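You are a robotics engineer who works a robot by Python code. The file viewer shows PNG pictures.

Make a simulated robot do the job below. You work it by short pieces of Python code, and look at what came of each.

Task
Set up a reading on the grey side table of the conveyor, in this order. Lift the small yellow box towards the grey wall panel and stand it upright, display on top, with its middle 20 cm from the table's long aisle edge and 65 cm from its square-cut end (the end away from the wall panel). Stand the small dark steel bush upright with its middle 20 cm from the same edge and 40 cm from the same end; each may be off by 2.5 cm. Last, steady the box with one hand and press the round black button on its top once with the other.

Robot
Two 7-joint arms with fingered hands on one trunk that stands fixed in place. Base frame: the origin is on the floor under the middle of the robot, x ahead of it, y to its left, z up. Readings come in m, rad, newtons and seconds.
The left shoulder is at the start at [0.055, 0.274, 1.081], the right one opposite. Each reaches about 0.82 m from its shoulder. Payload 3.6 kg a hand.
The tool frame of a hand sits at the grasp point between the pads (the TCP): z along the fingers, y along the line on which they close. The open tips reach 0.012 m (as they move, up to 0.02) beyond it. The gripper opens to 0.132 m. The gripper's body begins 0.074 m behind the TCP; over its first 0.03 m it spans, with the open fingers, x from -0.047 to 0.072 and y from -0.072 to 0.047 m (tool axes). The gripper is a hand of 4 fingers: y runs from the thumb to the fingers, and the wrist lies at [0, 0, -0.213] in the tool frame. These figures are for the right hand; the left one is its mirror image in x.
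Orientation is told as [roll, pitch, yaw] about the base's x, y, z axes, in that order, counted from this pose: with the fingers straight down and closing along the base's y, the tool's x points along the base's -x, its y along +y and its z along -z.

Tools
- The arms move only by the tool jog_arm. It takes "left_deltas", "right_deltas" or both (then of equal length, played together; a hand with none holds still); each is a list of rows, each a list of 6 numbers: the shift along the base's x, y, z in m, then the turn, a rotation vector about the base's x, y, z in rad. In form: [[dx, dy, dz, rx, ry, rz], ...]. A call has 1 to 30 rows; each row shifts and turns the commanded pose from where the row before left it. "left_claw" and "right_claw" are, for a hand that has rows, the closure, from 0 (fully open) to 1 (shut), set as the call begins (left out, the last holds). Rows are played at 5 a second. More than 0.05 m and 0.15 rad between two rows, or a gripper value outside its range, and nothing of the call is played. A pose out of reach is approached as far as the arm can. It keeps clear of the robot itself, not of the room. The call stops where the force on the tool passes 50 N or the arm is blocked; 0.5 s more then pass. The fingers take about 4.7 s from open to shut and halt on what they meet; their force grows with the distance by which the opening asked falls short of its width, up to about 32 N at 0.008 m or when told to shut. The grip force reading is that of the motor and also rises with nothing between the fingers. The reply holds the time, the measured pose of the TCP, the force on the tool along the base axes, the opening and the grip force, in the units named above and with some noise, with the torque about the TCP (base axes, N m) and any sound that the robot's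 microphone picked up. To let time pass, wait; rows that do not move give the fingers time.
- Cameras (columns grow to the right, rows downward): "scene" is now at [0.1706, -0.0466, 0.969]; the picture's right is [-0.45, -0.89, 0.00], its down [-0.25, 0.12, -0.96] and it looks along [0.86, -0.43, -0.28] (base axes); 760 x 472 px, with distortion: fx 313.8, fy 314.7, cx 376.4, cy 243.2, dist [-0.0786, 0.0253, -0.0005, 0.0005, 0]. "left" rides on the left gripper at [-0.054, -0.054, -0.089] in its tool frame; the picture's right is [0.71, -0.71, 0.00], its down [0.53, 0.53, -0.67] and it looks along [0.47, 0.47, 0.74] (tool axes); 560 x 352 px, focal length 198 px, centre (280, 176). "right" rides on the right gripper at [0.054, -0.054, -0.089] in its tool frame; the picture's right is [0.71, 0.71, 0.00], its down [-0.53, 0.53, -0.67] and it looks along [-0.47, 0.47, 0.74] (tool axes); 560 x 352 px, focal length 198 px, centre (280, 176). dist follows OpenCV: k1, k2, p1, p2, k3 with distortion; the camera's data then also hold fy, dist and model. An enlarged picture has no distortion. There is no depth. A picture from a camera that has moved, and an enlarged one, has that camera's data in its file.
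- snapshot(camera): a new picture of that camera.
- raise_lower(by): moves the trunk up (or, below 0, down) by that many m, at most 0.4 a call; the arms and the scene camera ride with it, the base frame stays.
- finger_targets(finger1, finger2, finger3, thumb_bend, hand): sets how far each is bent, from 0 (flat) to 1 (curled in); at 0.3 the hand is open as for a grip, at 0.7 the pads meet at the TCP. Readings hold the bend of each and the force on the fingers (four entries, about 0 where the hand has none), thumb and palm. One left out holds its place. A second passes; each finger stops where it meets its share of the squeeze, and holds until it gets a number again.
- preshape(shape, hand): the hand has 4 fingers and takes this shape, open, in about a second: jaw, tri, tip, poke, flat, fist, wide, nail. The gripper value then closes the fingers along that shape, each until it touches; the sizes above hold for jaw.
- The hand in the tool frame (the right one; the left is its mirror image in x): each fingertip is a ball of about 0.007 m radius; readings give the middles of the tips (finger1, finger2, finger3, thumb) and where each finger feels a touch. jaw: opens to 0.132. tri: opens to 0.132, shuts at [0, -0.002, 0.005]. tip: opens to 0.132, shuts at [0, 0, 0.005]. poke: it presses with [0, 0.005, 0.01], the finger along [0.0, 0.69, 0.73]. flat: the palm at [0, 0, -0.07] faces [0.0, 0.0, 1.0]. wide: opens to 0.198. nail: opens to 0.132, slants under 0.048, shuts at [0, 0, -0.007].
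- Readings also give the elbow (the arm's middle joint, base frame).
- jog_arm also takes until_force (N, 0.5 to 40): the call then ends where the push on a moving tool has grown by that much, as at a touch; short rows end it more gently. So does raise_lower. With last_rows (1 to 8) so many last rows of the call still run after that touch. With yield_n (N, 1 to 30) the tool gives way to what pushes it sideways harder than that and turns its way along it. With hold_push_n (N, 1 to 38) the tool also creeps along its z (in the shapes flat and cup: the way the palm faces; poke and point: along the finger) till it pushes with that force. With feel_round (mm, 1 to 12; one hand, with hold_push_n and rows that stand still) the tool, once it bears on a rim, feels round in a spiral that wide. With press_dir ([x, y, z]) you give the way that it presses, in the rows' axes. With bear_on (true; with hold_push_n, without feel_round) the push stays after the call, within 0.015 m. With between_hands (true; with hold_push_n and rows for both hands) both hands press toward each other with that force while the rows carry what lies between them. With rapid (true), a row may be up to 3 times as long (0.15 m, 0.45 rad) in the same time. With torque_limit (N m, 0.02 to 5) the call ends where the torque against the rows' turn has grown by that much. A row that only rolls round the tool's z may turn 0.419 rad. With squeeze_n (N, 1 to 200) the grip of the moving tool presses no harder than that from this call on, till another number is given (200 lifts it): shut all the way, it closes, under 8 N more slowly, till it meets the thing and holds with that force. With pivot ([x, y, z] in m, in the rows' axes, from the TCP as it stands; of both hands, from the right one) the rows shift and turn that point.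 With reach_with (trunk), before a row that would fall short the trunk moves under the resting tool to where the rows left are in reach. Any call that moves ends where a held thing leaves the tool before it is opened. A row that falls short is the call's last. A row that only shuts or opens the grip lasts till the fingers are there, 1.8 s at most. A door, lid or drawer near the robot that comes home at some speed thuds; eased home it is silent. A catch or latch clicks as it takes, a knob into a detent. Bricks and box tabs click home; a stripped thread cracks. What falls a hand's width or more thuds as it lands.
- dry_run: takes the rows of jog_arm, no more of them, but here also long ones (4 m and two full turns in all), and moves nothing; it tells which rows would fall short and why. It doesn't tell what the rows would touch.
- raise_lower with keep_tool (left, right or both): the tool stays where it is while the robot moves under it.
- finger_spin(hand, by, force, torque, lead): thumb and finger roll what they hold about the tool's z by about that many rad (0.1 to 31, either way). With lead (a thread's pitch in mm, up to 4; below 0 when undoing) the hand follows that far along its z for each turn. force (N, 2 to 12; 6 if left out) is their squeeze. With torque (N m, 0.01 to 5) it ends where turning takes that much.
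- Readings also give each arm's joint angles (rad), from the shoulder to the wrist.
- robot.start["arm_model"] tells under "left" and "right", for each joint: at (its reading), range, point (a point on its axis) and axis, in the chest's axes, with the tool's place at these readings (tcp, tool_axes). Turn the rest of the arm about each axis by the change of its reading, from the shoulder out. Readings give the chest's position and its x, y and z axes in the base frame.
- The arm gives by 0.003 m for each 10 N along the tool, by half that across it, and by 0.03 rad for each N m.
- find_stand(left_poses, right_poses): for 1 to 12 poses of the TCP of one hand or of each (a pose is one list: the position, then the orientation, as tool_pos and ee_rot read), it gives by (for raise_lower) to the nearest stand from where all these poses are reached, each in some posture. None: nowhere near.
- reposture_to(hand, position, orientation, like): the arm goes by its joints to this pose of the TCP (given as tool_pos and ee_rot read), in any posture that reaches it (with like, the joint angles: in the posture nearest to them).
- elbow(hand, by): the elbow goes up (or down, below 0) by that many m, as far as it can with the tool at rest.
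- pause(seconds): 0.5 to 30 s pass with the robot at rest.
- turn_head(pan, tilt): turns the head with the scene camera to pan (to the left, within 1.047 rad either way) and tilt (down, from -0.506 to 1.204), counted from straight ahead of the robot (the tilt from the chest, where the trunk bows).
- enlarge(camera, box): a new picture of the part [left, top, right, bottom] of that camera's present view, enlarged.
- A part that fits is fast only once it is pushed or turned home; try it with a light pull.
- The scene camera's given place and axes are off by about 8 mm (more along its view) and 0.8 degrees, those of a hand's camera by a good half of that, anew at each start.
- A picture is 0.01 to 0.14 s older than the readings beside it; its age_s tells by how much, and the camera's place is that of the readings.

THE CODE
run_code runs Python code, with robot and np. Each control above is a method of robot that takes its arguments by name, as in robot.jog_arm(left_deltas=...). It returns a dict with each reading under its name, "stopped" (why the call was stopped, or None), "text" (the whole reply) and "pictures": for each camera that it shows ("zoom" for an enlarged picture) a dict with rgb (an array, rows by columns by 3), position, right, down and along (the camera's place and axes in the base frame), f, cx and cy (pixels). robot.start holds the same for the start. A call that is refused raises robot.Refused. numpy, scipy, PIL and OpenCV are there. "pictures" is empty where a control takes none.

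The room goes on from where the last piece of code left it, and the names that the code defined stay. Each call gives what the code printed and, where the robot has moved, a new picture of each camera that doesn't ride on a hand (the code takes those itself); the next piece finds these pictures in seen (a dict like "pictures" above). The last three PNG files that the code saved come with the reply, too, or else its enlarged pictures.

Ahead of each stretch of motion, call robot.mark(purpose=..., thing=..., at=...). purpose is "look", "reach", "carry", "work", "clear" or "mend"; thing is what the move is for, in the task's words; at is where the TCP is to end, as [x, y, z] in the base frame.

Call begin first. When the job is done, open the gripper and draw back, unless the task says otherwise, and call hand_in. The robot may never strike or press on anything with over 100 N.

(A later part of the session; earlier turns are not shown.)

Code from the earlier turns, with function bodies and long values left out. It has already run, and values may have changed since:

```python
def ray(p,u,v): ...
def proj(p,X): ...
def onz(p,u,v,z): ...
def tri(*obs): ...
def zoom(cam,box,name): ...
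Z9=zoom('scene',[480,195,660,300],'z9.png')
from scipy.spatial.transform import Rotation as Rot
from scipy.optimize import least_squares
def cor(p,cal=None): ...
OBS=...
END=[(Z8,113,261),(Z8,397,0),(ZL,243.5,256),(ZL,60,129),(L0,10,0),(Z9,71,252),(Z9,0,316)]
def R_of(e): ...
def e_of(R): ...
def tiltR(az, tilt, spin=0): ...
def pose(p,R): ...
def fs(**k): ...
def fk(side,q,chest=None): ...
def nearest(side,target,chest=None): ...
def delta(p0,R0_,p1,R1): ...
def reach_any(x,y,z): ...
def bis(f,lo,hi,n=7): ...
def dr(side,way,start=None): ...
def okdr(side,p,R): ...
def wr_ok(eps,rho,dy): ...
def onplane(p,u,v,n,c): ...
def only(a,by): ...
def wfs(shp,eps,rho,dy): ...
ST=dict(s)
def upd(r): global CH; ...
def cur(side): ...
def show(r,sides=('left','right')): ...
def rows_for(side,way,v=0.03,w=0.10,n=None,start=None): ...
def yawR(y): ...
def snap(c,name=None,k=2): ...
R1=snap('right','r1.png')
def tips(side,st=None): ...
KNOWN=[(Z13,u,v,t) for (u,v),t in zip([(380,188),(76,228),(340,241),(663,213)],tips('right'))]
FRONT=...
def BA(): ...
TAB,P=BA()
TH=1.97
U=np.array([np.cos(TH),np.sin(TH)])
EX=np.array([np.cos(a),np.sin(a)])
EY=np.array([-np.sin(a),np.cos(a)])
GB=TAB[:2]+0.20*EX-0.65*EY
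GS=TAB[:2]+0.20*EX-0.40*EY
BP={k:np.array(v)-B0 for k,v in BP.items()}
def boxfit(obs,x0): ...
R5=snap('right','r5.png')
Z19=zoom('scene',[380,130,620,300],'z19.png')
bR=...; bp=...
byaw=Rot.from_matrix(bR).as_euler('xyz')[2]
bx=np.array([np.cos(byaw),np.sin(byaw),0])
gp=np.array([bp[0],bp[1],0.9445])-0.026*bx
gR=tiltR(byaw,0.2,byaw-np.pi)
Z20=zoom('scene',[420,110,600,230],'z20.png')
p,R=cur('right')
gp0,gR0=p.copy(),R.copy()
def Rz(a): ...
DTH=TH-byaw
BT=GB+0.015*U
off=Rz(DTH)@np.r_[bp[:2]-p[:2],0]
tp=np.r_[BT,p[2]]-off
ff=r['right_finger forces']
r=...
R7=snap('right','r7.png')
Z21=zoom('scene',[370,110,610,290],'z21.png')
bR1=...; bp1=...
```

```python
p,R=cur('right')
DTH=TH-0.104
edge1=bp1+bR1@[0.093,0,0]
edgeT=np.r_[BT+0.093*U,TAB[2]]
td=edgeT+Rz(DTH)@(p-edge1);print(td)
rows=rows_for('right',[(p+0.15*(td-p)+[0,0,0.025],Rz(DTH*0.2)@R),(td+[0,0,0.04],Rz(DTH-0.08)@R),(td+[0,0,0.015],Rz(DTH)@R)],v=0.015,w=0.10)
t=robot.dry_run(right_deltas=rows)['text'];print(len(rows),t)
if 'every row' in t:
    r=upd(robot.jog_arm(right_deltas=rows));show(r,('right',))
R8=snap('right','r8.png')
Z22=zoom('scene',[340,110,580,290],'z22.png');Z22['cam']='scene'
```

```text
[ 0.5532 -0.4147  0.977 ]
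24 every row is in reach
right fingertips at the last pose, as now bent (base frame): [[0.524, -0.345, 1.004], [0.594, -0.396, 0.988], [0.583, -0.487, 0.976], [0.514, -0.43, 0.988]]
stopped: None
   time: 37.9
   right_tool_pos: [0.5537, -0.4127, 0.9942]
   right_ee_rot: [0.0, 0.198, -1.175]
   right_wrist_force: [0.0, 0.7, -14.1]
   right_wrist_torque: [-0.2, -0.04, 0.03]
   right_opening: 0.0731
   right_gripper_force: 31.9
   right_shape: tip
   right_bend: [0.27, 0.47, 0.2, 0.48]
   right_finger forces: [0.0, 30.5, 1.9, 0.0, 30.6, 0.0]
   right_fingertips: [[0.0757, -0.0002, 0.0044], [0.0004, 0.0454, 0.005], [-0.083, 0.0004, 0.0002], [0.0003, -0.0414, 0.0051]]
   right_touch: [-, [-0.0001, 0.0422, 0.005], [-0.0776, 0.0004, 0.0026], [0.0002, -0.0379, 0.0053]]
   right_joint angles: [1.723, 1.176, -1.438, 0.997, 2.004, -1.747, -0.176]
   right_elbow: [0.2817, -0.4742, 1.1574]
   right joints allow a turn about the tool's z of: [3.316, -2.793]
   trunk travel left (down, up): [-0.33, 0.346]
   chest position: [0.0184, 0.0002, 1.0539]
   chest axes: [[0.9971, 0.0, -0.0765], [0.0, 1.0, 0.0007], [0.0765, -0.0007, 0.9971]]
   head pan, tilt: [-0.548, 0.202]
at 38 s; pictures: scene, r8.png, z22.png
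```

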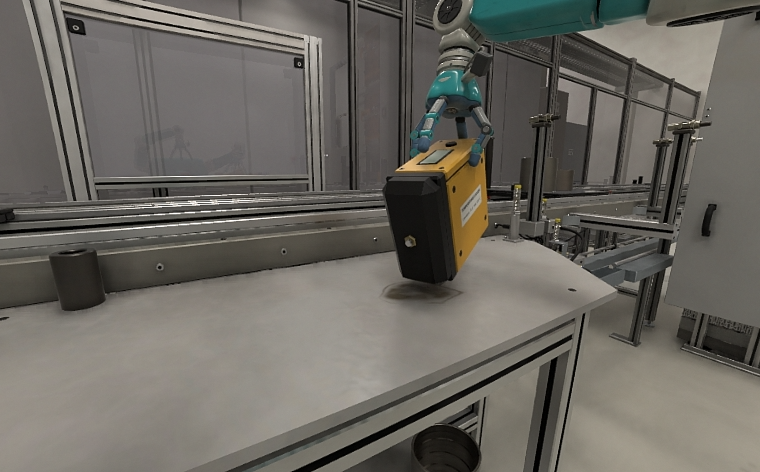

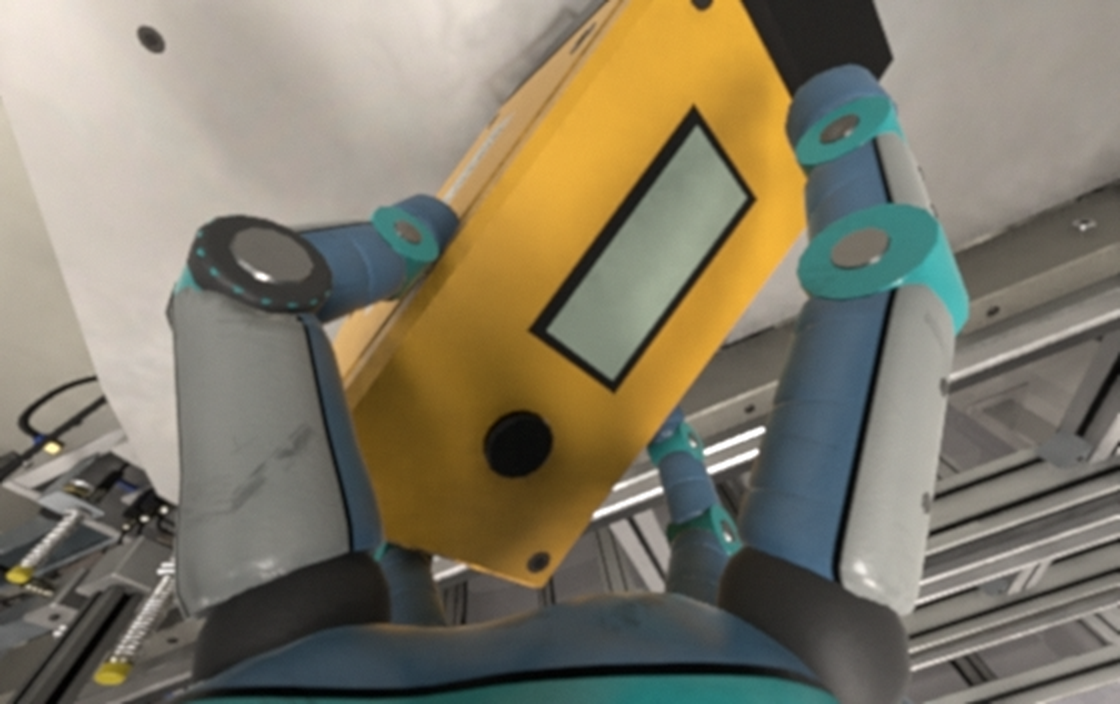

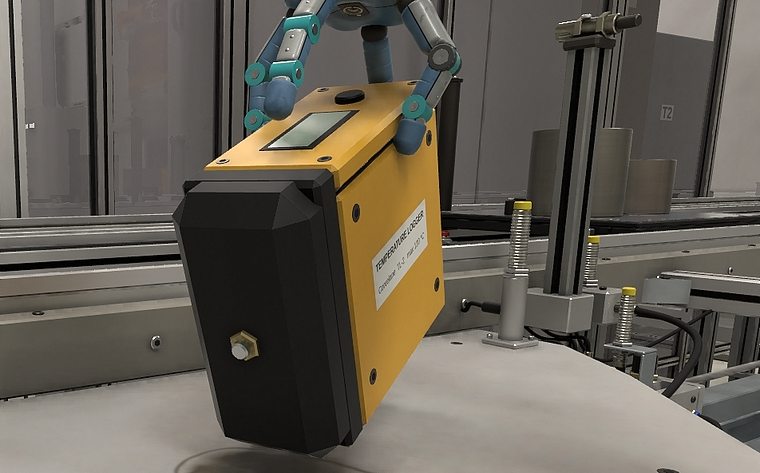

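```python
bp2,bR2=boxfit([(Z22,'s_nl',436.5,284.5),(Z22,'s_nu',428,138),(Z22,'s_fl',373,376.5),(Z22,'s_fu',356,212.5),(Z22,'t_fl',325,158.5),(Z22,'t_fr',223,161),(Z22,'t_nr',322.5,88.5),(Z22,'btn',349,95),
              (R8,'t_nr',269.3,280.7),(R8,'btn',259.5,222.5)],np.r_[0.56,-0.43,0.85,Rot.from_matrix(Rz(DTH)@bR1).as_rotvec()])
e2=Rot.from_matrix(bR2).as_euler('xyz');print(bp2,e2)
for k,v in {'far':[0.078,0.0,0],'endL':[0.093,0.04,0],'endR':[0.093,-0.04,0],'nearL':[-0.092,0.04,0]}.items(): print(k,bp2+bR2@v)
print((tips('right')-bp2)@bR2)
print('FR hole',onz(cor(R8),75.3,19.5,TAB[2]),P['t_FR'])
c=cor(Z22);n=bR2[:,1]
for nm,u,v in [('probe tip',238,351),('nut',246,344),('face top mid',228,221),('face bottom mid',262,441)]:
    print(nm,(onplane(c,u,v,n,n@bp2)-bp2)@bR2)
n=bR2[:,0]
for nm,u,v,x in [('corner',288,226,0.093),('corner',180,224,0.093),('corner',310,453,0.093),('c2',322,205,0.078),('c3',332,174,0.070)]:
    print(nm,(onplane(c,u,v,n,n@bp2+x)-bp2)@bR2)
print(edgeT)
```

```text
rms mm 0.5516249914519677
[ 0.5641 -0.435   0.8458] [0.0033 0.3629 1.9783]
far [ 0.5352 -0.368   0.8181]
endL [ 0.4929 -0.3709  0.8129]
endR [ 0.5664 -0.3393  0.8127]
nearL [ 0.5614 -0.5297  0.8786]
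[[ 0.0367  0.0006  0.184 ]
 [-0.0272 -0.0442  0.1434]
 [-0.0999  0.0016  0.1031]
 [-0.0263  0.0426  0.1433]]
FR hole [ 0.4101 -0.5501  0.799 ] [ 0.4096 -0.5493  0.799 ]
probe tip [ 0.1157 -0.      0.0811]
nut [ 0.1071 -0.      0.0803]
face top mid [ 0.103  -0.      0.1481]
face bottom mid [ 0.109  -0.      0.0179]
corner [0.093  0.0266 0.1419]
corner [ 0.093  -0.0363  0.141 ]
corner [0.093  0.02   0.0022]
c2 [0.078  0.0383 0.1467]
c3 [0.07   0.0414 0.1593]
[ 0.5271 -0.3504  0.799 ]
at 38 s; pictures: none, as the robot has not moved
```

```python
p,R=cur('right')
U3=np.array([np.cos(e2[2]),np.sin(e2[2]),0]);t0_=e2[1]
def arc(t): return U3*(-0.1308*np.cos(t)+0.1433*np.sin(t))+np.array([0,0,0.1308*np.sin(t)+0.1433*np.cos(t)])
edge2=bp2+bR2@[0.104,0,0];edgeT=np.r_[GB,TAB[2]]+0.109*U3
d0=edgeT-edge2;print(d0)
pts=[p+0.35*d0,p+0.8*d0,p+d0]
for f in (0.08,0.2,0.34,0.48,0.62,0.75,0.86,0.94,1.0):
    pts.append(p+d0+arc(t0_*(1-f))-arc(t0_)+[0,0,-0.002*f])
pts.append(pts[-1]+[0,0,-0.002])
rows=[[float(v) for v in np.r_[b_-a_,0,0,0]] for a_,b_ in zip([p]+pts[:-1],pts)]
t=robot.dry_run(right_deltas=rows)['text'];print(pts[-1],t)
robot.mark(purpose='carry',thing='small yellow box',at=[float(v) for v in pts[-1]])
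if 'every row' in t:
    r=upd(robot.jog_arm(right_deltas=rows));show(r,('right',))
R9=snap('right','r9.png')
Z23=zoom('scene',[340,120,580,300],'z23.png');Z23['cam']='scene'
```

```text
[ 0.0004 -0.0042 -0.0099]
[ 0.5776 -0.4714  0.9432] every row is in reach
right fingertips at the last pose, as now bent (base frame): [[0.548, -0.403, 0.953], [0.618, -0.455, 0.937], [0.608, -0.548, 0.926], [0.538, -0.488, 0.937]]
stopped: None
   time: 40.7
   right_tool_pos: [0.5748, -0.4728, 0.9483]
   right_ee_rot: [0.006, 0.231, -1.179]
   right_wrist_force: [2.1, -2.8, 3.0]
   right_wrist_torque: [0.76, 0.38, -0.02]
   right_opening: 0.073
   right_gripper_force: 32.3
   right_shape: tip
   right_bend: [0.24, 0.47, 0.23, 0.48]
   right_finger forces: [8.0, 30.8, 4.5, 0.0, 30.3, 0.0]
   right_fingertips: [[0.0794, 0.0001, 0.0019], [0.0004, 0.0454, 0.005], [-0.0801, 0.0001, 0.0015], [-0.0002, -0.0406, 0.0047]]
   right_touch: [[0.0774, -0.0006, 0.006], [0.0005, 0.0422, 0.0051], [-0.0616, 0.0004, -0.0297], [0.0005, -0.0386, 0.0048]]
   right_joint angles: [1.62, 1.042, -1.429, 0.574, 1.96, -1.772, -0.489]
   right_elbow: [0.3096, -0.4531, 1.1244]
   right joints allow a turn about the tool's z of: [3.491, -2.443]
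   trunk travel left (down, up): [-0.33, 0.346]
   chest position: [0.0176, -0.0009, 1.0541]
   chest axes: [[0.9971, 0.0, -0.0757], [0.0, 1.0, 0.0004], [0.0757, -0.0004, 0.9971]]
   head pan, tilt: [-0.548, 0.202]
at 41 s; pictures: scene, r9.png, z23.png
```

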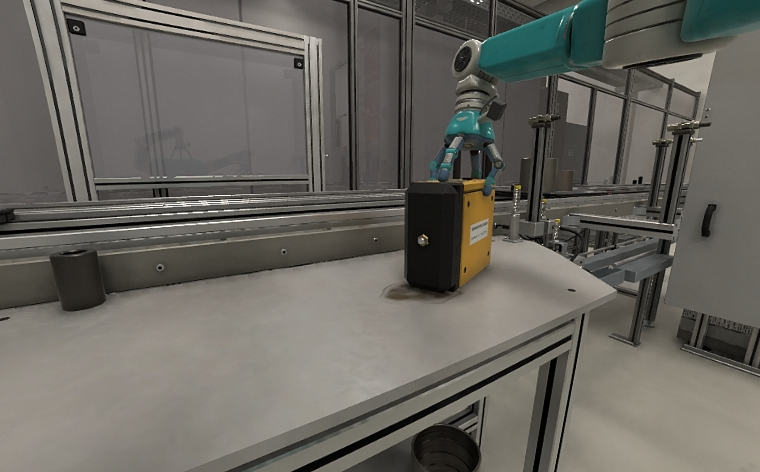

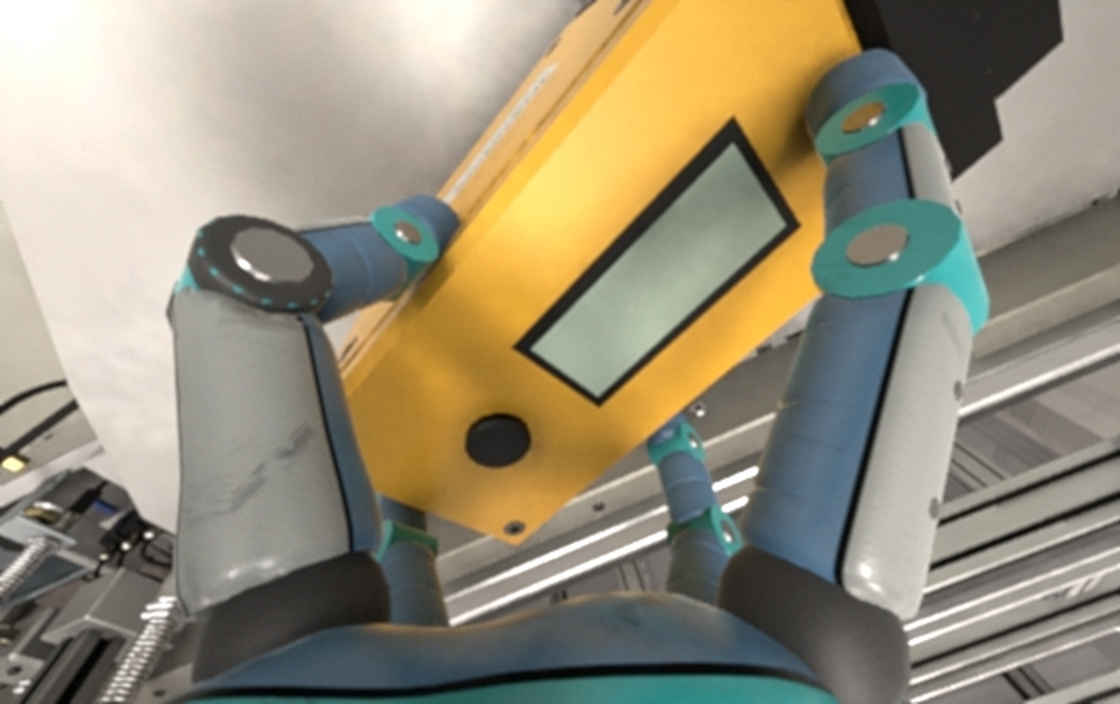

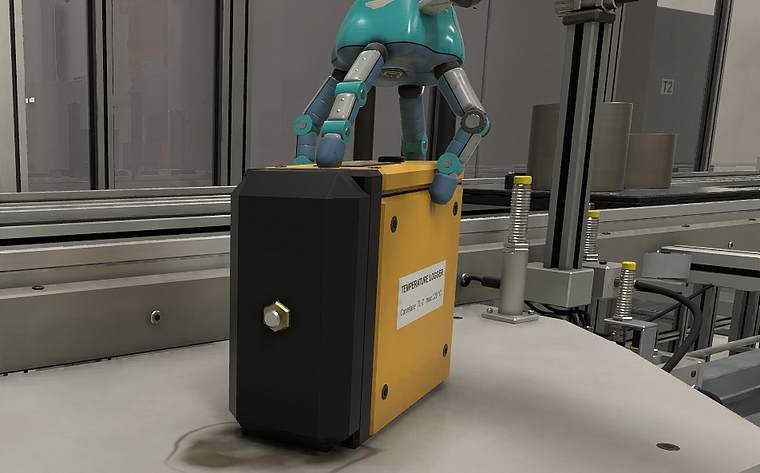

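```python
bp3,bR3=boxfit([(Z23,'s_nl',445,350),(Z23,'s_nu',455.5,208.5),(Z23,'s_fl',384.5,391.5),(Z23,'s_fu',393.5,223.5),(Z23,'btn',391.5,157),
              (R9,'t_nr',257,264),(R9,'btn',249,220.5)],np.r_[0.56,-0.43,0.8,0,0,1.97])
e3=Rot.from_matrix(bR3).as_euler('xyz');print(bp3,e3)
def tabco(X): d=np.array(X[:2])-TAB[:2];return np.array([d@EX,-d@EY])
for k,x in (('yellow',-0.017),('bbox',0.005),('with probe',0.0115)): print(k,tabco(bp3+bR3@[x,0,0.08]))
c=cor(Z23);n=bR3[:,1]
for nm,u,v in [('probe tip',271,319),('nut',277,316),('face top mid',284,197),('face bottom mid',278,430)]:
    print(nm,(onplane(c,u,v,n,n@bp3)-bp3)@bR3)
print('button',bp3+bR3@BP['btn'])
print(fk('right',ST['right_joint angles'])[2])
```

```text
rms mm 0.3205776983438764
[ 0.5672 -0.4479  0.8007] [-0.0028  0.0172  1.9606]
yellow [0.2038 0.6625]
bbox [0.1954 0.6421]
with probe [0.193  0.6361]
probe tip [ 0.1133 -0.      0.0794]
nut [ 0.1064 -0.      0.0798]
face top mid [ 0.1017 -0.      0.1455]
face bottom mid [ 0.1017 -0.      0.0108]
button [ 0.5866 -0.4963  0.9652]
[[ 0.0367 -0.2154  1.0541]
 [ 0.0582 -0.2772  1.0726]
 [ 0.1285 -0.3367  1.0893]
 [ 0.3118 -0.4535  1.1253]
 [ 0.3986 -0.4936  1.1395]
 [ 0.5919 -0.5185  1.1584]
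 [ 0.5875 -0.5066  1.1048]]
at 41 s; pictures: none, as the robot has not moved
```

```python
def tri2(a,b):
    (o1,d1),(o2,d2)=ray(cor(a[0]),*a[1:]),ray(cor(b[0]),*b[1:])
    t=np.linalg.solve(np.array([d1[[0,2]],-d2[[0,2]]]).T,(o2-o1)[[0,2]]);return (o1+t[0]*d1)[[0,2]]
for v9,v1 in ((268,360),(130,405),(117,422),(55,441),(22,458)): print(tri2((Z9,200,v9),(R1,350,v1/2)))
BU=P['bushtop'].copy()
for t in (0.55,0.6,0.65,0.7):
  for azg in (-1.0,-1.15):
    Rp=tiltR(-0.25,t,-0.25);Rg=tiltR(azg,t,azg)
    g=np.array([BU[0],BU[1],0.861])-0.005*Rp[:,2];h=np.r_[GS,0.861]-0.005*Rg[:,2]
    way=[(g-0.07*Rp[:,2],Rp),(g,Rp),(g+[-0.01,0,0.04],Rp),(h+[0,0,0.04],Rg),(h,Rg)]
    print(t,azg,dr('left',way,cur('left'))['text'].split('\n')[0])
```

```text
[0.7606 0.7998]
[0.7563 0.8617]
[0.7768 0.8639]
[0.7655 0.8926]
[0.7693 0.9062]
0.55 -1.0 left hand would fall short: row 4, 5 (row 4: the arm would meet the robot's body; short by 0.019 m and 0.052 rad; no clear posture reaches the last pose from here; it does with the tool turned by [-0.07, -0.227, 0.105] rad about the base axes; with reach_with the robot looks for a place from which the rows are in reach)
0.55 -1.15 left hand would fall short: row 4, 5 (row 4: the arm would meet the robot's body; short by 0.022 m and 0.07 rad; no clear posture reaches the last pose from here; it does with the tool turned by [-0.105, -0.227, 0.105] rad about the base axes; with reach_with the robot looks for a place from which the rows are in reach)
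0.6 -1.0 every row is in reach
0.6 -1.15 left hand would fall short: row 5 (row 5: the arm would meet the robot's body; short by 0.025 m and 0.0 rad; the last pose is in reach with the trunk moved by -0.05 m; with reach_with the robot looks for a place from which the rows are in reach)
0.65 -1.0 every row is in reach
0.65 -1.15 every row is in reach
0.7 -1.0 every row is in reach
0.7 -1.15 every row is in reach
at 41 s; pictures: scene
```

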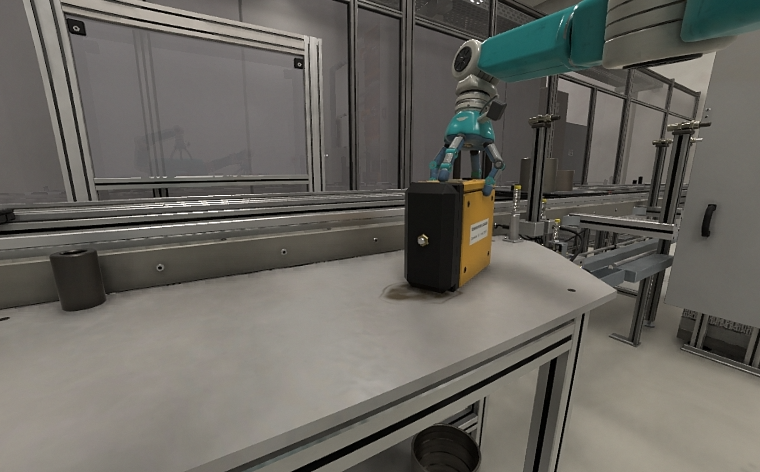

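```python
p,R=cur('right')
up=np.array([0.555,-0.49,1.04])
robot.mark(purpose='clear',thing='small yellow box',at=[float(v) for v in up])
r=upd(robot.jog_arm(right_deltas=[[-0.001,0.001,0.003,0,0,0],[0]*6,[0]*6],right_claw=0.05));show(r,('right',))
if r['right_opening']>0.09:
    p,R=cur('right')
    rows=rows_for('right',[(p+[-0.003,0.003,0.04],R),(up,tiltR(-0.3,0.25,-1.175))],v=0.02)
    t=robot.dry_run(right_deltas=rows)['text'];print(len(rows),t)
    if 'every row' in t:
        r=upd(robot.jog_arm(right_deltas=rows))
        r=upd(robot.preshape(shape='poke',hand='right'));show(r,('right',))
R10=snap('right','r10.png')
Z24=zoom('scene',[380,50,560,200],'z24.png');Z24['cam']='scene'
```

```text
stopped: None
   time: 42.6
   right_tool_pos: [0.5774, -0.4712, 0.9442]
   right_ee_rot: [0.001, 0.196, -1.176]
   right_wrist_force: [-0.6, 0.4, 0.1]
   right_mean force: [0.42, -1.46, 0.96]
   right_wrist_torque: [0.04, -0.02, 0.01]
   right_opening: 0.1251
   right_gripper_force: 0.1
   right_shape: tip
   right_bend: [0.05, 0.32, 0.05, 0.32]
   right_finger forces: [0.0, 0.0, 0.1, 0.1, 0.1, 0.1]
   right_fingertips: [[0.0966, -0.0004, -0.0096], [-0.0003, 0.0691, 0.0047], [-0.0965, 0.0005, -0.01], [0.0001, -0.0697, 0.0052]]
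   right_joint angles: [1.618, 1.052, -1.436, 0.62, 1.941, -1.747, -0.464]
   right_elbow: [0.307, -0.4553, 1.1269]
   right joints allow a turn about the tool's z of: [3.491, -2.443]
   trunk travel left (down, up): [-0.33, 0.346]
   chest position: [0.0174, -0.0005, 1.0539]
   chest axes: [[0.9971, 0.0, -0.0756], [0.0, 1.0, 0.0], [0.0756, 0.0, 0.9971]]
   head pan, tilt: [-0.548, 0.202]
8 every row is in reach
right fingertips at the last pose, as now bent (base frame): [[0.515, -0.401, 1.036], [0.617, -0.464, 1.049], [0.587, -0.579, 1.066], [0.491, -0.519, 1.023]]
stopped: None
   time: 46.2
   right_tool_pos: [0.554, -0.4918, 1.0406]
   right_ee_rot: [0.19, -0.155, -1.189]
   right_wrist_force: [0.1, -0.4, -0.2]
   right_wrist_torque: [0.02, 0.02, -0.01]
   right_opening: 0.0
   right_gripper_force: 0.0
   right_shape: poke
   right_bend: [0.76, 0.76, 0.78, 0.93]
   right_finger forces: [0.0, 0.1, 0.1, 0.1, 0.0, 0.0]
   right_fingertips: [[0.0161, -0.0004, -0.0237], [0.0005, 0.0189, -0.0238], [-0.0169, 0.0, -0.0276], [0.0001, 0.0021, 0.004]]
   right_joint angles: [1.826, 1.408, -1.487, 1.258, 1.749, -1.559, -0.166]
   right_elbow: [0.2244, -0.5172, 1.1834]
   trunk travel left (down, up): [-0.33, 0.346]
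   chest position: [0.0172, -0.0006, 1.0537]
   chest axes: [[0.9971, 0.0, -0.0755], [0.0, 1.0, 0.0001], [0.0755, -0.0001, 0.9971]]
   head pan, tilt: [-0.548, 0.202]
at 46 s; pictures: scene, r10.png, z24.png
```

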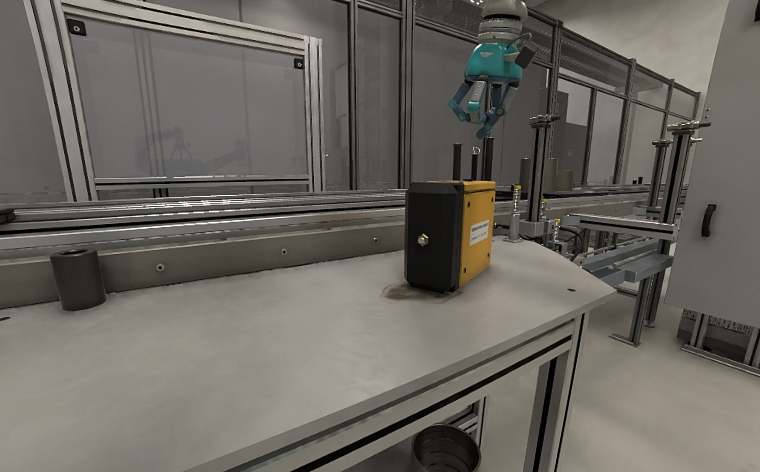

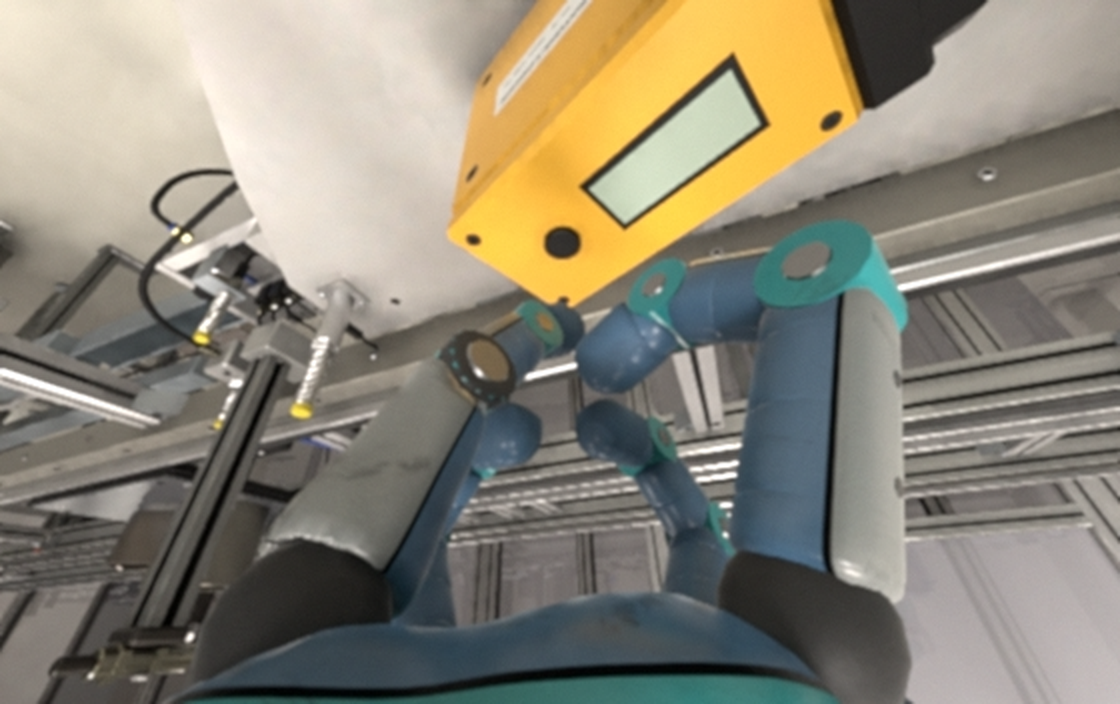

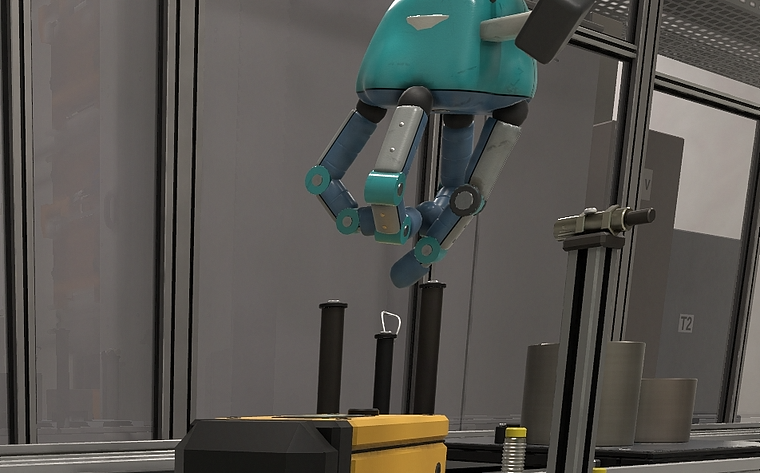

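```python
bp4,bR4=boxfit([(R10,'t_nl',237,120),(R10,'btn',281.3,121.5),(R10,'t_fr',415.7,60.3),(R10,'t_nr',281.7,150.7),(R10,'s_nu',236,87),(R10,'s_nl',243.7,39.3),(Z24,'btn',364,409)],np.r_[0.56,-0.43,0.8,0,0,1.97])
print(bp4,Rot.from_matrix(bR4).as_euler('xyz'),tabco(bp4+bR4@[0.005,0,0.08]),bp4+bR4@BP['btn'])
TB=0.65;Rp=tiltR(-0.25,TB,-0.25)
g=np.array([BU[0],BU[1],0.860])-0.005*Rp[:,2]
robot.mark(purpose='reach',thing='small dark steel bush',at=[float(v) for v in g])
upd(robot.turn_head(pan=-0.2,tilt=0.2))
upd(robot.preshape(shape='tip',hand='left'))
pre=g+np.array([-0.035,0.009,0.055])
rows=rows_for('left',[(pre+[-0.05,0,0.06],tiltR(-0.25,TB*0.9,-0.25)),(pre,Rp)])
t=robot.dry_run(left_deltas=rows)['text'];print(len(rows),t)
if 'every row' in t:
    r=upd(robot.jog_arm(left_deltas=rows,left_claw=0.35));show(r,('left',))
L1=snap('left','l1.png')
Z25=zoom('scene',[150,130,390,310],'z25.png');Z25['cam']='scene'
print(pre,tips('left'))
```

```text
rms mm 0.782667655403471
[ 0.5663 -0.4485  0.7984] [0.0025 0.0042 1.9573] [0.1954 0.6436] [ 0.5872 -0.4987  0.9622]
15 every row is in reach
left fingertips at the last pose, as now bent (base frame): [[0.752, 0.076, 0.981], [0.706, 0.163, 0.915], [0.609, 0.112, 0.869], [0.669, 0.022, 0.916]]
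stopped: None
   time: 52.3
   left_tool_pos: [0.6856, 0.0928, 0.9186]
   left_ee_rot: [0.002, -0.649, -0.25]
   left_wrist_force: [0.1, 0.3, 0.4]
   left_wrist_torque: [-0.02, 0.01, -0.03]
   left_opening: 0.0849
   left_gripper_force: 0.1
   left_shape: tip
   left_bend: [0.05, 0.44, 0.05, 0.44]
   left_finger forces: [0.0, 0.0, 0.1, 0.0, 0.0, 0.0]
   left_fingertips: [[-0.0959, 0.0002, -0.0104], [-0.0001, 0.049, 0.0049], [0.0963, 0.0003, -0.0101], [-0.0001, -0.0504, 0.0055]]
   left_joint angles: [1.679, 0.635, -1.419, 1.227, -1.874, 1.016, -0.745]
   left_elbow: [0.3618, 0.3361, 1.1062]
   left joints allow a turn about the tool's z of: [2.269, -4.189]
   trunk travel left (down, up): [-0.33, 0.346]
   chest position: [0.0175, -0.0002, 1.0521]
   chest axes: [[0.9971, 0.0, -0.0761], [0.0, 1.0, 0.0], [0.0761, 0.0, 0.9971]]
   head pan, tilt: [-0.202, 0.202]
[0.6856 0.0928 0.919 ] [[0.7536 0.0756 0.9848]
 [0.7006 0.1395 0.9148]
 [0.6054 0.1136 0.8684]
 [0.6765 0.0431 0.9142]]
at 52 s; pictures: scene, l1.png, z25.png
```

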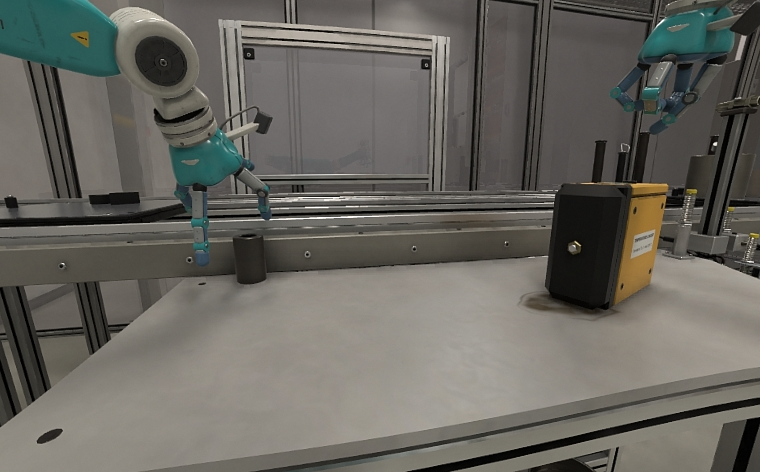

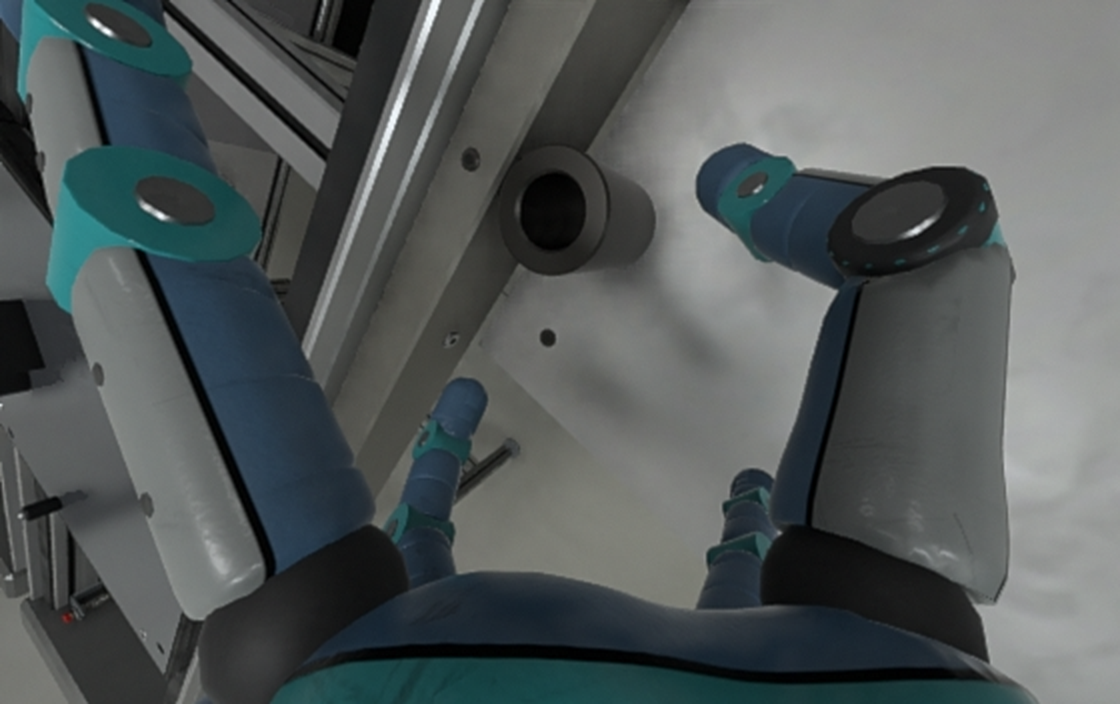

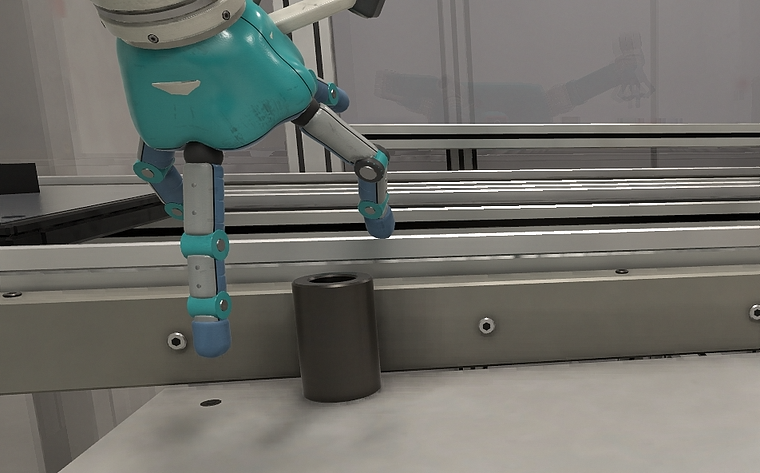

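```python
OBS['bushtop']+=[(L1,276.3,105.3),(Z25,332,278.5)]
OBS['t_BL']+=[(L1,273.7,169),(Z25,210.5,402.5)]
OBS['cs1']+=[(L1,225.7,170),(Z25,177,341)]
OBS['cs2']+=[(Z25,487,326)]
OBS['t_FR']+=[(R8,75.3,19.5)]
END+=[(L1,240,171),(L1,290,222),(Z25,166,386)]
FRONT+=[(R5,0,40),(R5,90,103)]
tl=tips('left');KNOWN+=[(Z25,212,342,tl[2]),(Z25,381,226,tl[3])]
TAB,P=BA()
c=cor(L1)
pts=np.array([onz(c,u/2,v/2,0.873)[:2] for u,v in [(555,145),(610,210),(555,275),(499,210),(594,163),(516,256)]])
o=least_squares(lambda x:np.linalg.norm(pts-x[:2],axis=1)-x[2],[0.72,0.08,0.025]);print(o.x,o.fun)
a=TAB[3];EX=np.array([np.cos(a),np.sin(a)]);EY=np.array([-np.sin(a),np.cos(a)])
GB=TAB[:2]+0.20*EX-0.65*EY;GS=TAB[:2]+0.20*EX-0.40*EY;print(GB,GS)
```

```text
known [-0.034   0.3339]
  known [-0.6191  0.347 ]
  known [-0.7729  0.6263]
  known [-0.3768  0.3013]
  known [ 1.3501 -1.0083]
  known [ 0.1987 -1.3   ]
  big edge left 10 0 3.7015779845666255
scene [-0.0001  0.0019  0.0239 -0.0125 -0.0048  0.0015]
left [-0.0032  0.0046  0.0092  0.0007 -0.0027  0.0083]
right [0.0013 0.0003 0.0061 0.0007 0.0027 0.0034]
cost 21.52446558436325 table [ 0.3695  0.2002  0.7995 -0.0006] [0.0014 0.0011 0.0007 0.0023]
t_FL [0.41   0.1599 0.7995] [0.0012 0.0008 0.0008]
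t_BL [0.7204 0.1598 0.7994] [0.0019 0.0007 0.0007]
t_stain [ 0.4934 -0.4029  0.7995] [0.0009 0.0009 0.0007]
t_FR [ 0.4097 -0.5503  0.7995] [0.0007 0.0011 0.0007]
bushtop [0.7275 0.0828 0.874 ] [0.002  0.0006 0.0007]
cs1 [0.7612 0.1903 0.8302] [0.0022 0.0009 0.0008]
cs2 [ 0.7623 -0.0105  0.8298] [0.0026 0.0006 0.0009]
bs1 [ 0.6533 -0.4456  0.9274] [0.0095 0.0075 0.001 ]
bs2 [ 0.5392 -0.4498  0.927 ] [0.0066 0.0069 0.0009]
bs3 [ 0.6581 -0.4493  0.8237] [0.0104 0.0081 0.0031]
bs4 [ 0.5349 -0.4452  0.8253] [0.001  0.001  0.0008]
button [ 0.5553 -0.4857  0.9629] [0.0008 0.0008 0.0006]
pin [ 0.6893 -0.7943  0.9438] [0.0027 0.0036 0.0011]
ts1 [ 0.5277 -0.5159  0.96  ] [0.0007 0.0007 0.0007]
ts3 [ 0.6601 -0.5154  0.9614] [0.0059 0.0017 0.0043]
[0.7285 0.083  0.0234] [-0.0001  0.0001  0.0002  0.0003 -0.0001 -0.0004]
[ 0.5691 -0.4499] [ 0.5693 -0.1999]
at 52 s; pictures: none, as the robot has not moved
```

```python
BU=np.array([0.7278,0.083,0.874])
g=np.array([BU[0],BU[1],0.860])-0.005*Rp[:,2]
robot.mark(purpose='reach',thing='small dark steel bush',at=[float(v) for v in g])
rows=rows_for('left',[(g,Rp)],n=7)
t=robot.dry_run(left_deltas=rows)['text'];print(t)
r=upd(robot.jog_arm(left_deltas=rows,left_claw=0.45));show(r,('left',))
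if r['stopped'] is None and max(r['left_finger forces'])<1.5 and np.linalg.norm(cur('left')[0]-g)<0.004:
    r=upd(robot.jog_arm(left_deltas=[[0]*6]*3,left_claw=1.0));show(r,('left',))
L2=snap('left','l2.png')
Z26=zoom('scene',[170,170,350,305],'z26.png');Z26['cam']='scene'
print(tips('left'))
```

```text
every row is in reach
left fingertips at the last pose, as now bent (base frame): [[0.792, 0.067, 0.931], [0.739, 0.131, 0.861], [0.644, 0.104, 0.814], [0.714, 0.035, 0.861]]
stopped: None
   time: 54.1
   left_tool_pos: [0.7247, 0.0835, 0.8628]
   left_ee_rot: [0.003, -0.653, -0.249]
   left_wrist_force: [0.9, 0.0, 0.3]
   left_wrist_torque: [-0.01, 0.0, 0.0]
   left_opening: 0.0724
   left_gripper_force: 0.0
   left_shape: tip
   left_bend: [0.06, 0.48, 0.06, 0.48]
   left_finger forces: [0.1, 0.0, 0.0, 0.0, 0.0, 0.0]
   left_fingertips: [[-0.0956, 0.0002, -0.0091], [0.0009, 0.0426, 0.0048], [0.0955, -0.0002, -0.0096], [0.0, -0.0427, 0.0047]]
   left_joint angles: [1.604, 0.461, -1.426, 0.911, -1.861, 0.899, -0.901]
   left_elbow: [0.3702, 0.2909, 1.0689]
   left joints allow a turn about the tool's z of: [2.094, -4.014]
   trunk travel left (down, up): [-0.33, 0.346]
   chest position: [0.0176, -0.0003, 1.052]
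   chest axes: [[0.9971, 0.0, -0.0762], [0.0, 1.0, 0.0001], [0.0762, -0.0001, 0.9971]]
   head pan, tilt: [-0.202, 0.202]
stopped: None
   time: 56.6
   left_tool_pos: [0.7247, 0.0831, 0.8626]
   left_ee_rot: [0.003, -0.653, -0.249]
   left_wrist_force: [-0.8, -2.0, 0.6]
   left_mean force: [-0.09, -0.88, -0.06]
   left_wrist_torque: [0.01, 0.01, -0.01]
   left_opening: 0.0418
   left_gripper_force: 31.9
   left_shape: tip
   left_bend: [0.22, 0.58, 0.22, 0.57]
   left_finger forces: [0.0, 29.1, 0.1, 0.1, 31.1, 0.0]
   left_fingertips: [[-0.0815, 0.0009, 0.0012], [-0.0012, 0.0275, 0.0046], [0.0806, 0.0003, 0.0004], [0.0001, -0.0255, 0.0046]]
   left_touch: [-, [-0.0003, 0.023, 0.0054], -, [0.0004, -0.0227, 0.0035]]
   left_joint angles: [1.604, 0.459, -1.428, 0.911, -1.862, 0.899, -0.899]
   left_elbow: [0.3702, 0.2909, 1.0689]
   left joints allow a turn about the tool's z of: [2.094, -4.014]
   trunk travel left (down, up): [-0.33, 0.346]
   chest position: [0.0176, -0.0004, 1.052]
   chest axes: [[0.9971, 0.0, -0.0763], [0.0, 1.0, 0.0002], [0.0763, -0.0002, 0.9971]]
   head pan, tilt: [-0.202, 0.202]
[[0.7884 0.0678 0.9112]
 [0.7351 0.1089 0.8597]
 [0.663  0.0991 0.8133]
 [0.7211 0.0577 0.8588]]
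at 57 s; pictures: scene, l2.png, z26.png
```

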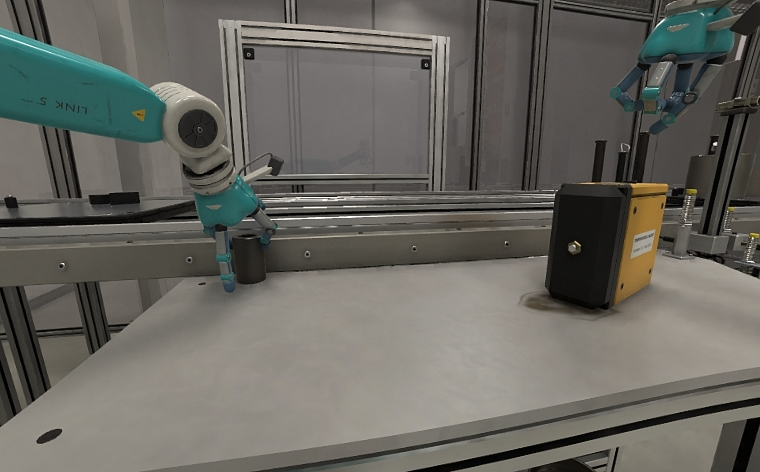

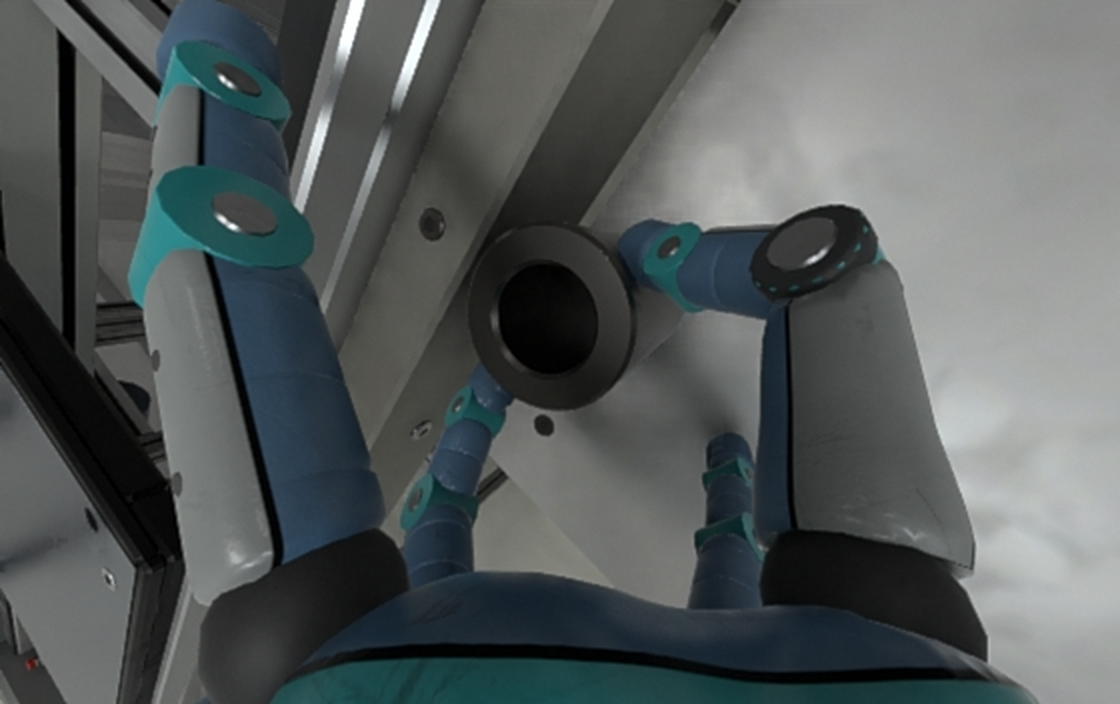

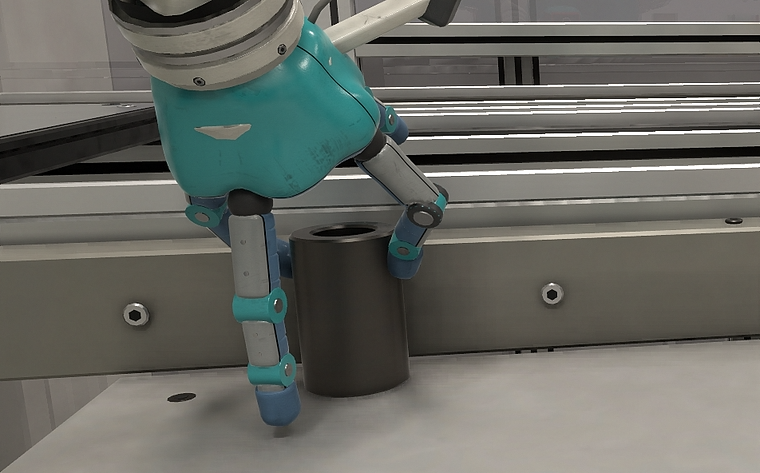

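```python
p,R=cur('left');lg0,lR0=p.copy(),R.copy()
Q=Rz(-0.8);Rg=Q@R
h=np.r_[GS,p[2]]-Q@np.r_[BU[:2]-p[:2],0];print(h)
robot.mark(purpose='carry',thing='small dark steel bush',at=[float(v) for v in h])
rows=rows_for('left',[(p+[-0.006,0,0.03],R),(p+0.5*(h-p)+[0,0,0.06],Rz(-0.42)@R),(h+[0.002,0.004,0.035],Rg),(h+[0,0,0.012],Rg)],v=0.02)
t=robot.dry_run(left_deltas=rows)['text'];print(len(rows),t)
if 'every row' in t:
    r=upd(robot.jog_arm(left_deltas=rows));show(r,('left',))
L3=snap('left','l3.png')
Z27=zoom('scene',[360,180,540,320],'z27.png');Z27['cam']='scene'
print(tips('left'))
```

```text
[ 0.5672 -0.1976  0.8626]
23 every row is in reach
left fingertips at the last pose, as now bent (base frame): [[0.599, -0.253, 0.925], [0.591, -0.186, 0.873], [0.534, -0.142, 0.827], [0.545, -0.212, 0.873]]
stopped: None
   time: 61.6
   left_tool_pos: [0.5668, -0.1972, 0.8776]
   left_ee_rot: [-0.005, -0.652, -1.054]
   left_wrist_force: [0.0, -0.5, -7.2]
   left_wrist_torque: [0.01, 0.03, 0.01]
   left_opening: 0.0417
   left_gripper_force: 32.4
   left_shape: tip
   left_bend: [0.28, 0.58, 0.28, 0.57]
   left_finger forces: [0.0, 29.9, 0.0, 0.0, 29.9, 0.0]
   left_fingertips: [[-0.0748, 0.0001, 0.0033], [-0.0012, 0.0275, 0.0046], [0.075, 0.0004, 0.0041], [0.0001, -0.0255, 0.0046]]
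   left_touch: [-, [0.0001, 0.0242, 0.0052], -, [-0.0003, -0.0225, 0.0038]]
   left_joint angles: [1.691, 0.04, -1.292, 0.831, -1.632, 0.878, -1.492]
   left_elbow: [0.3509, 0.1612, 1.061]
   left joints allow a turn about the tool's z of: [1.396, -4.538]
   trunk travel left (down, up): [-0.33, 0.346]
   chest position: [0.018, -0.0004, 1.052]
   chest axes: [[0.9971, 0.0, -0.0767], [0.0, 1.0, 0.0003], [0.0767, -0.0003, 0.9971]]
   head pan, tilt: [-0.202, 0.202]
[[ 0.5972 -0.2506  0.9204]
 [ 0.5926 -0.187   0.8746]
 [ 0.5389 -0.1473  0.8288]
 [ 0.5459 -0.2121  0.874 ]]
at 62 s; pictures: scene, l3.png, z27.png
```

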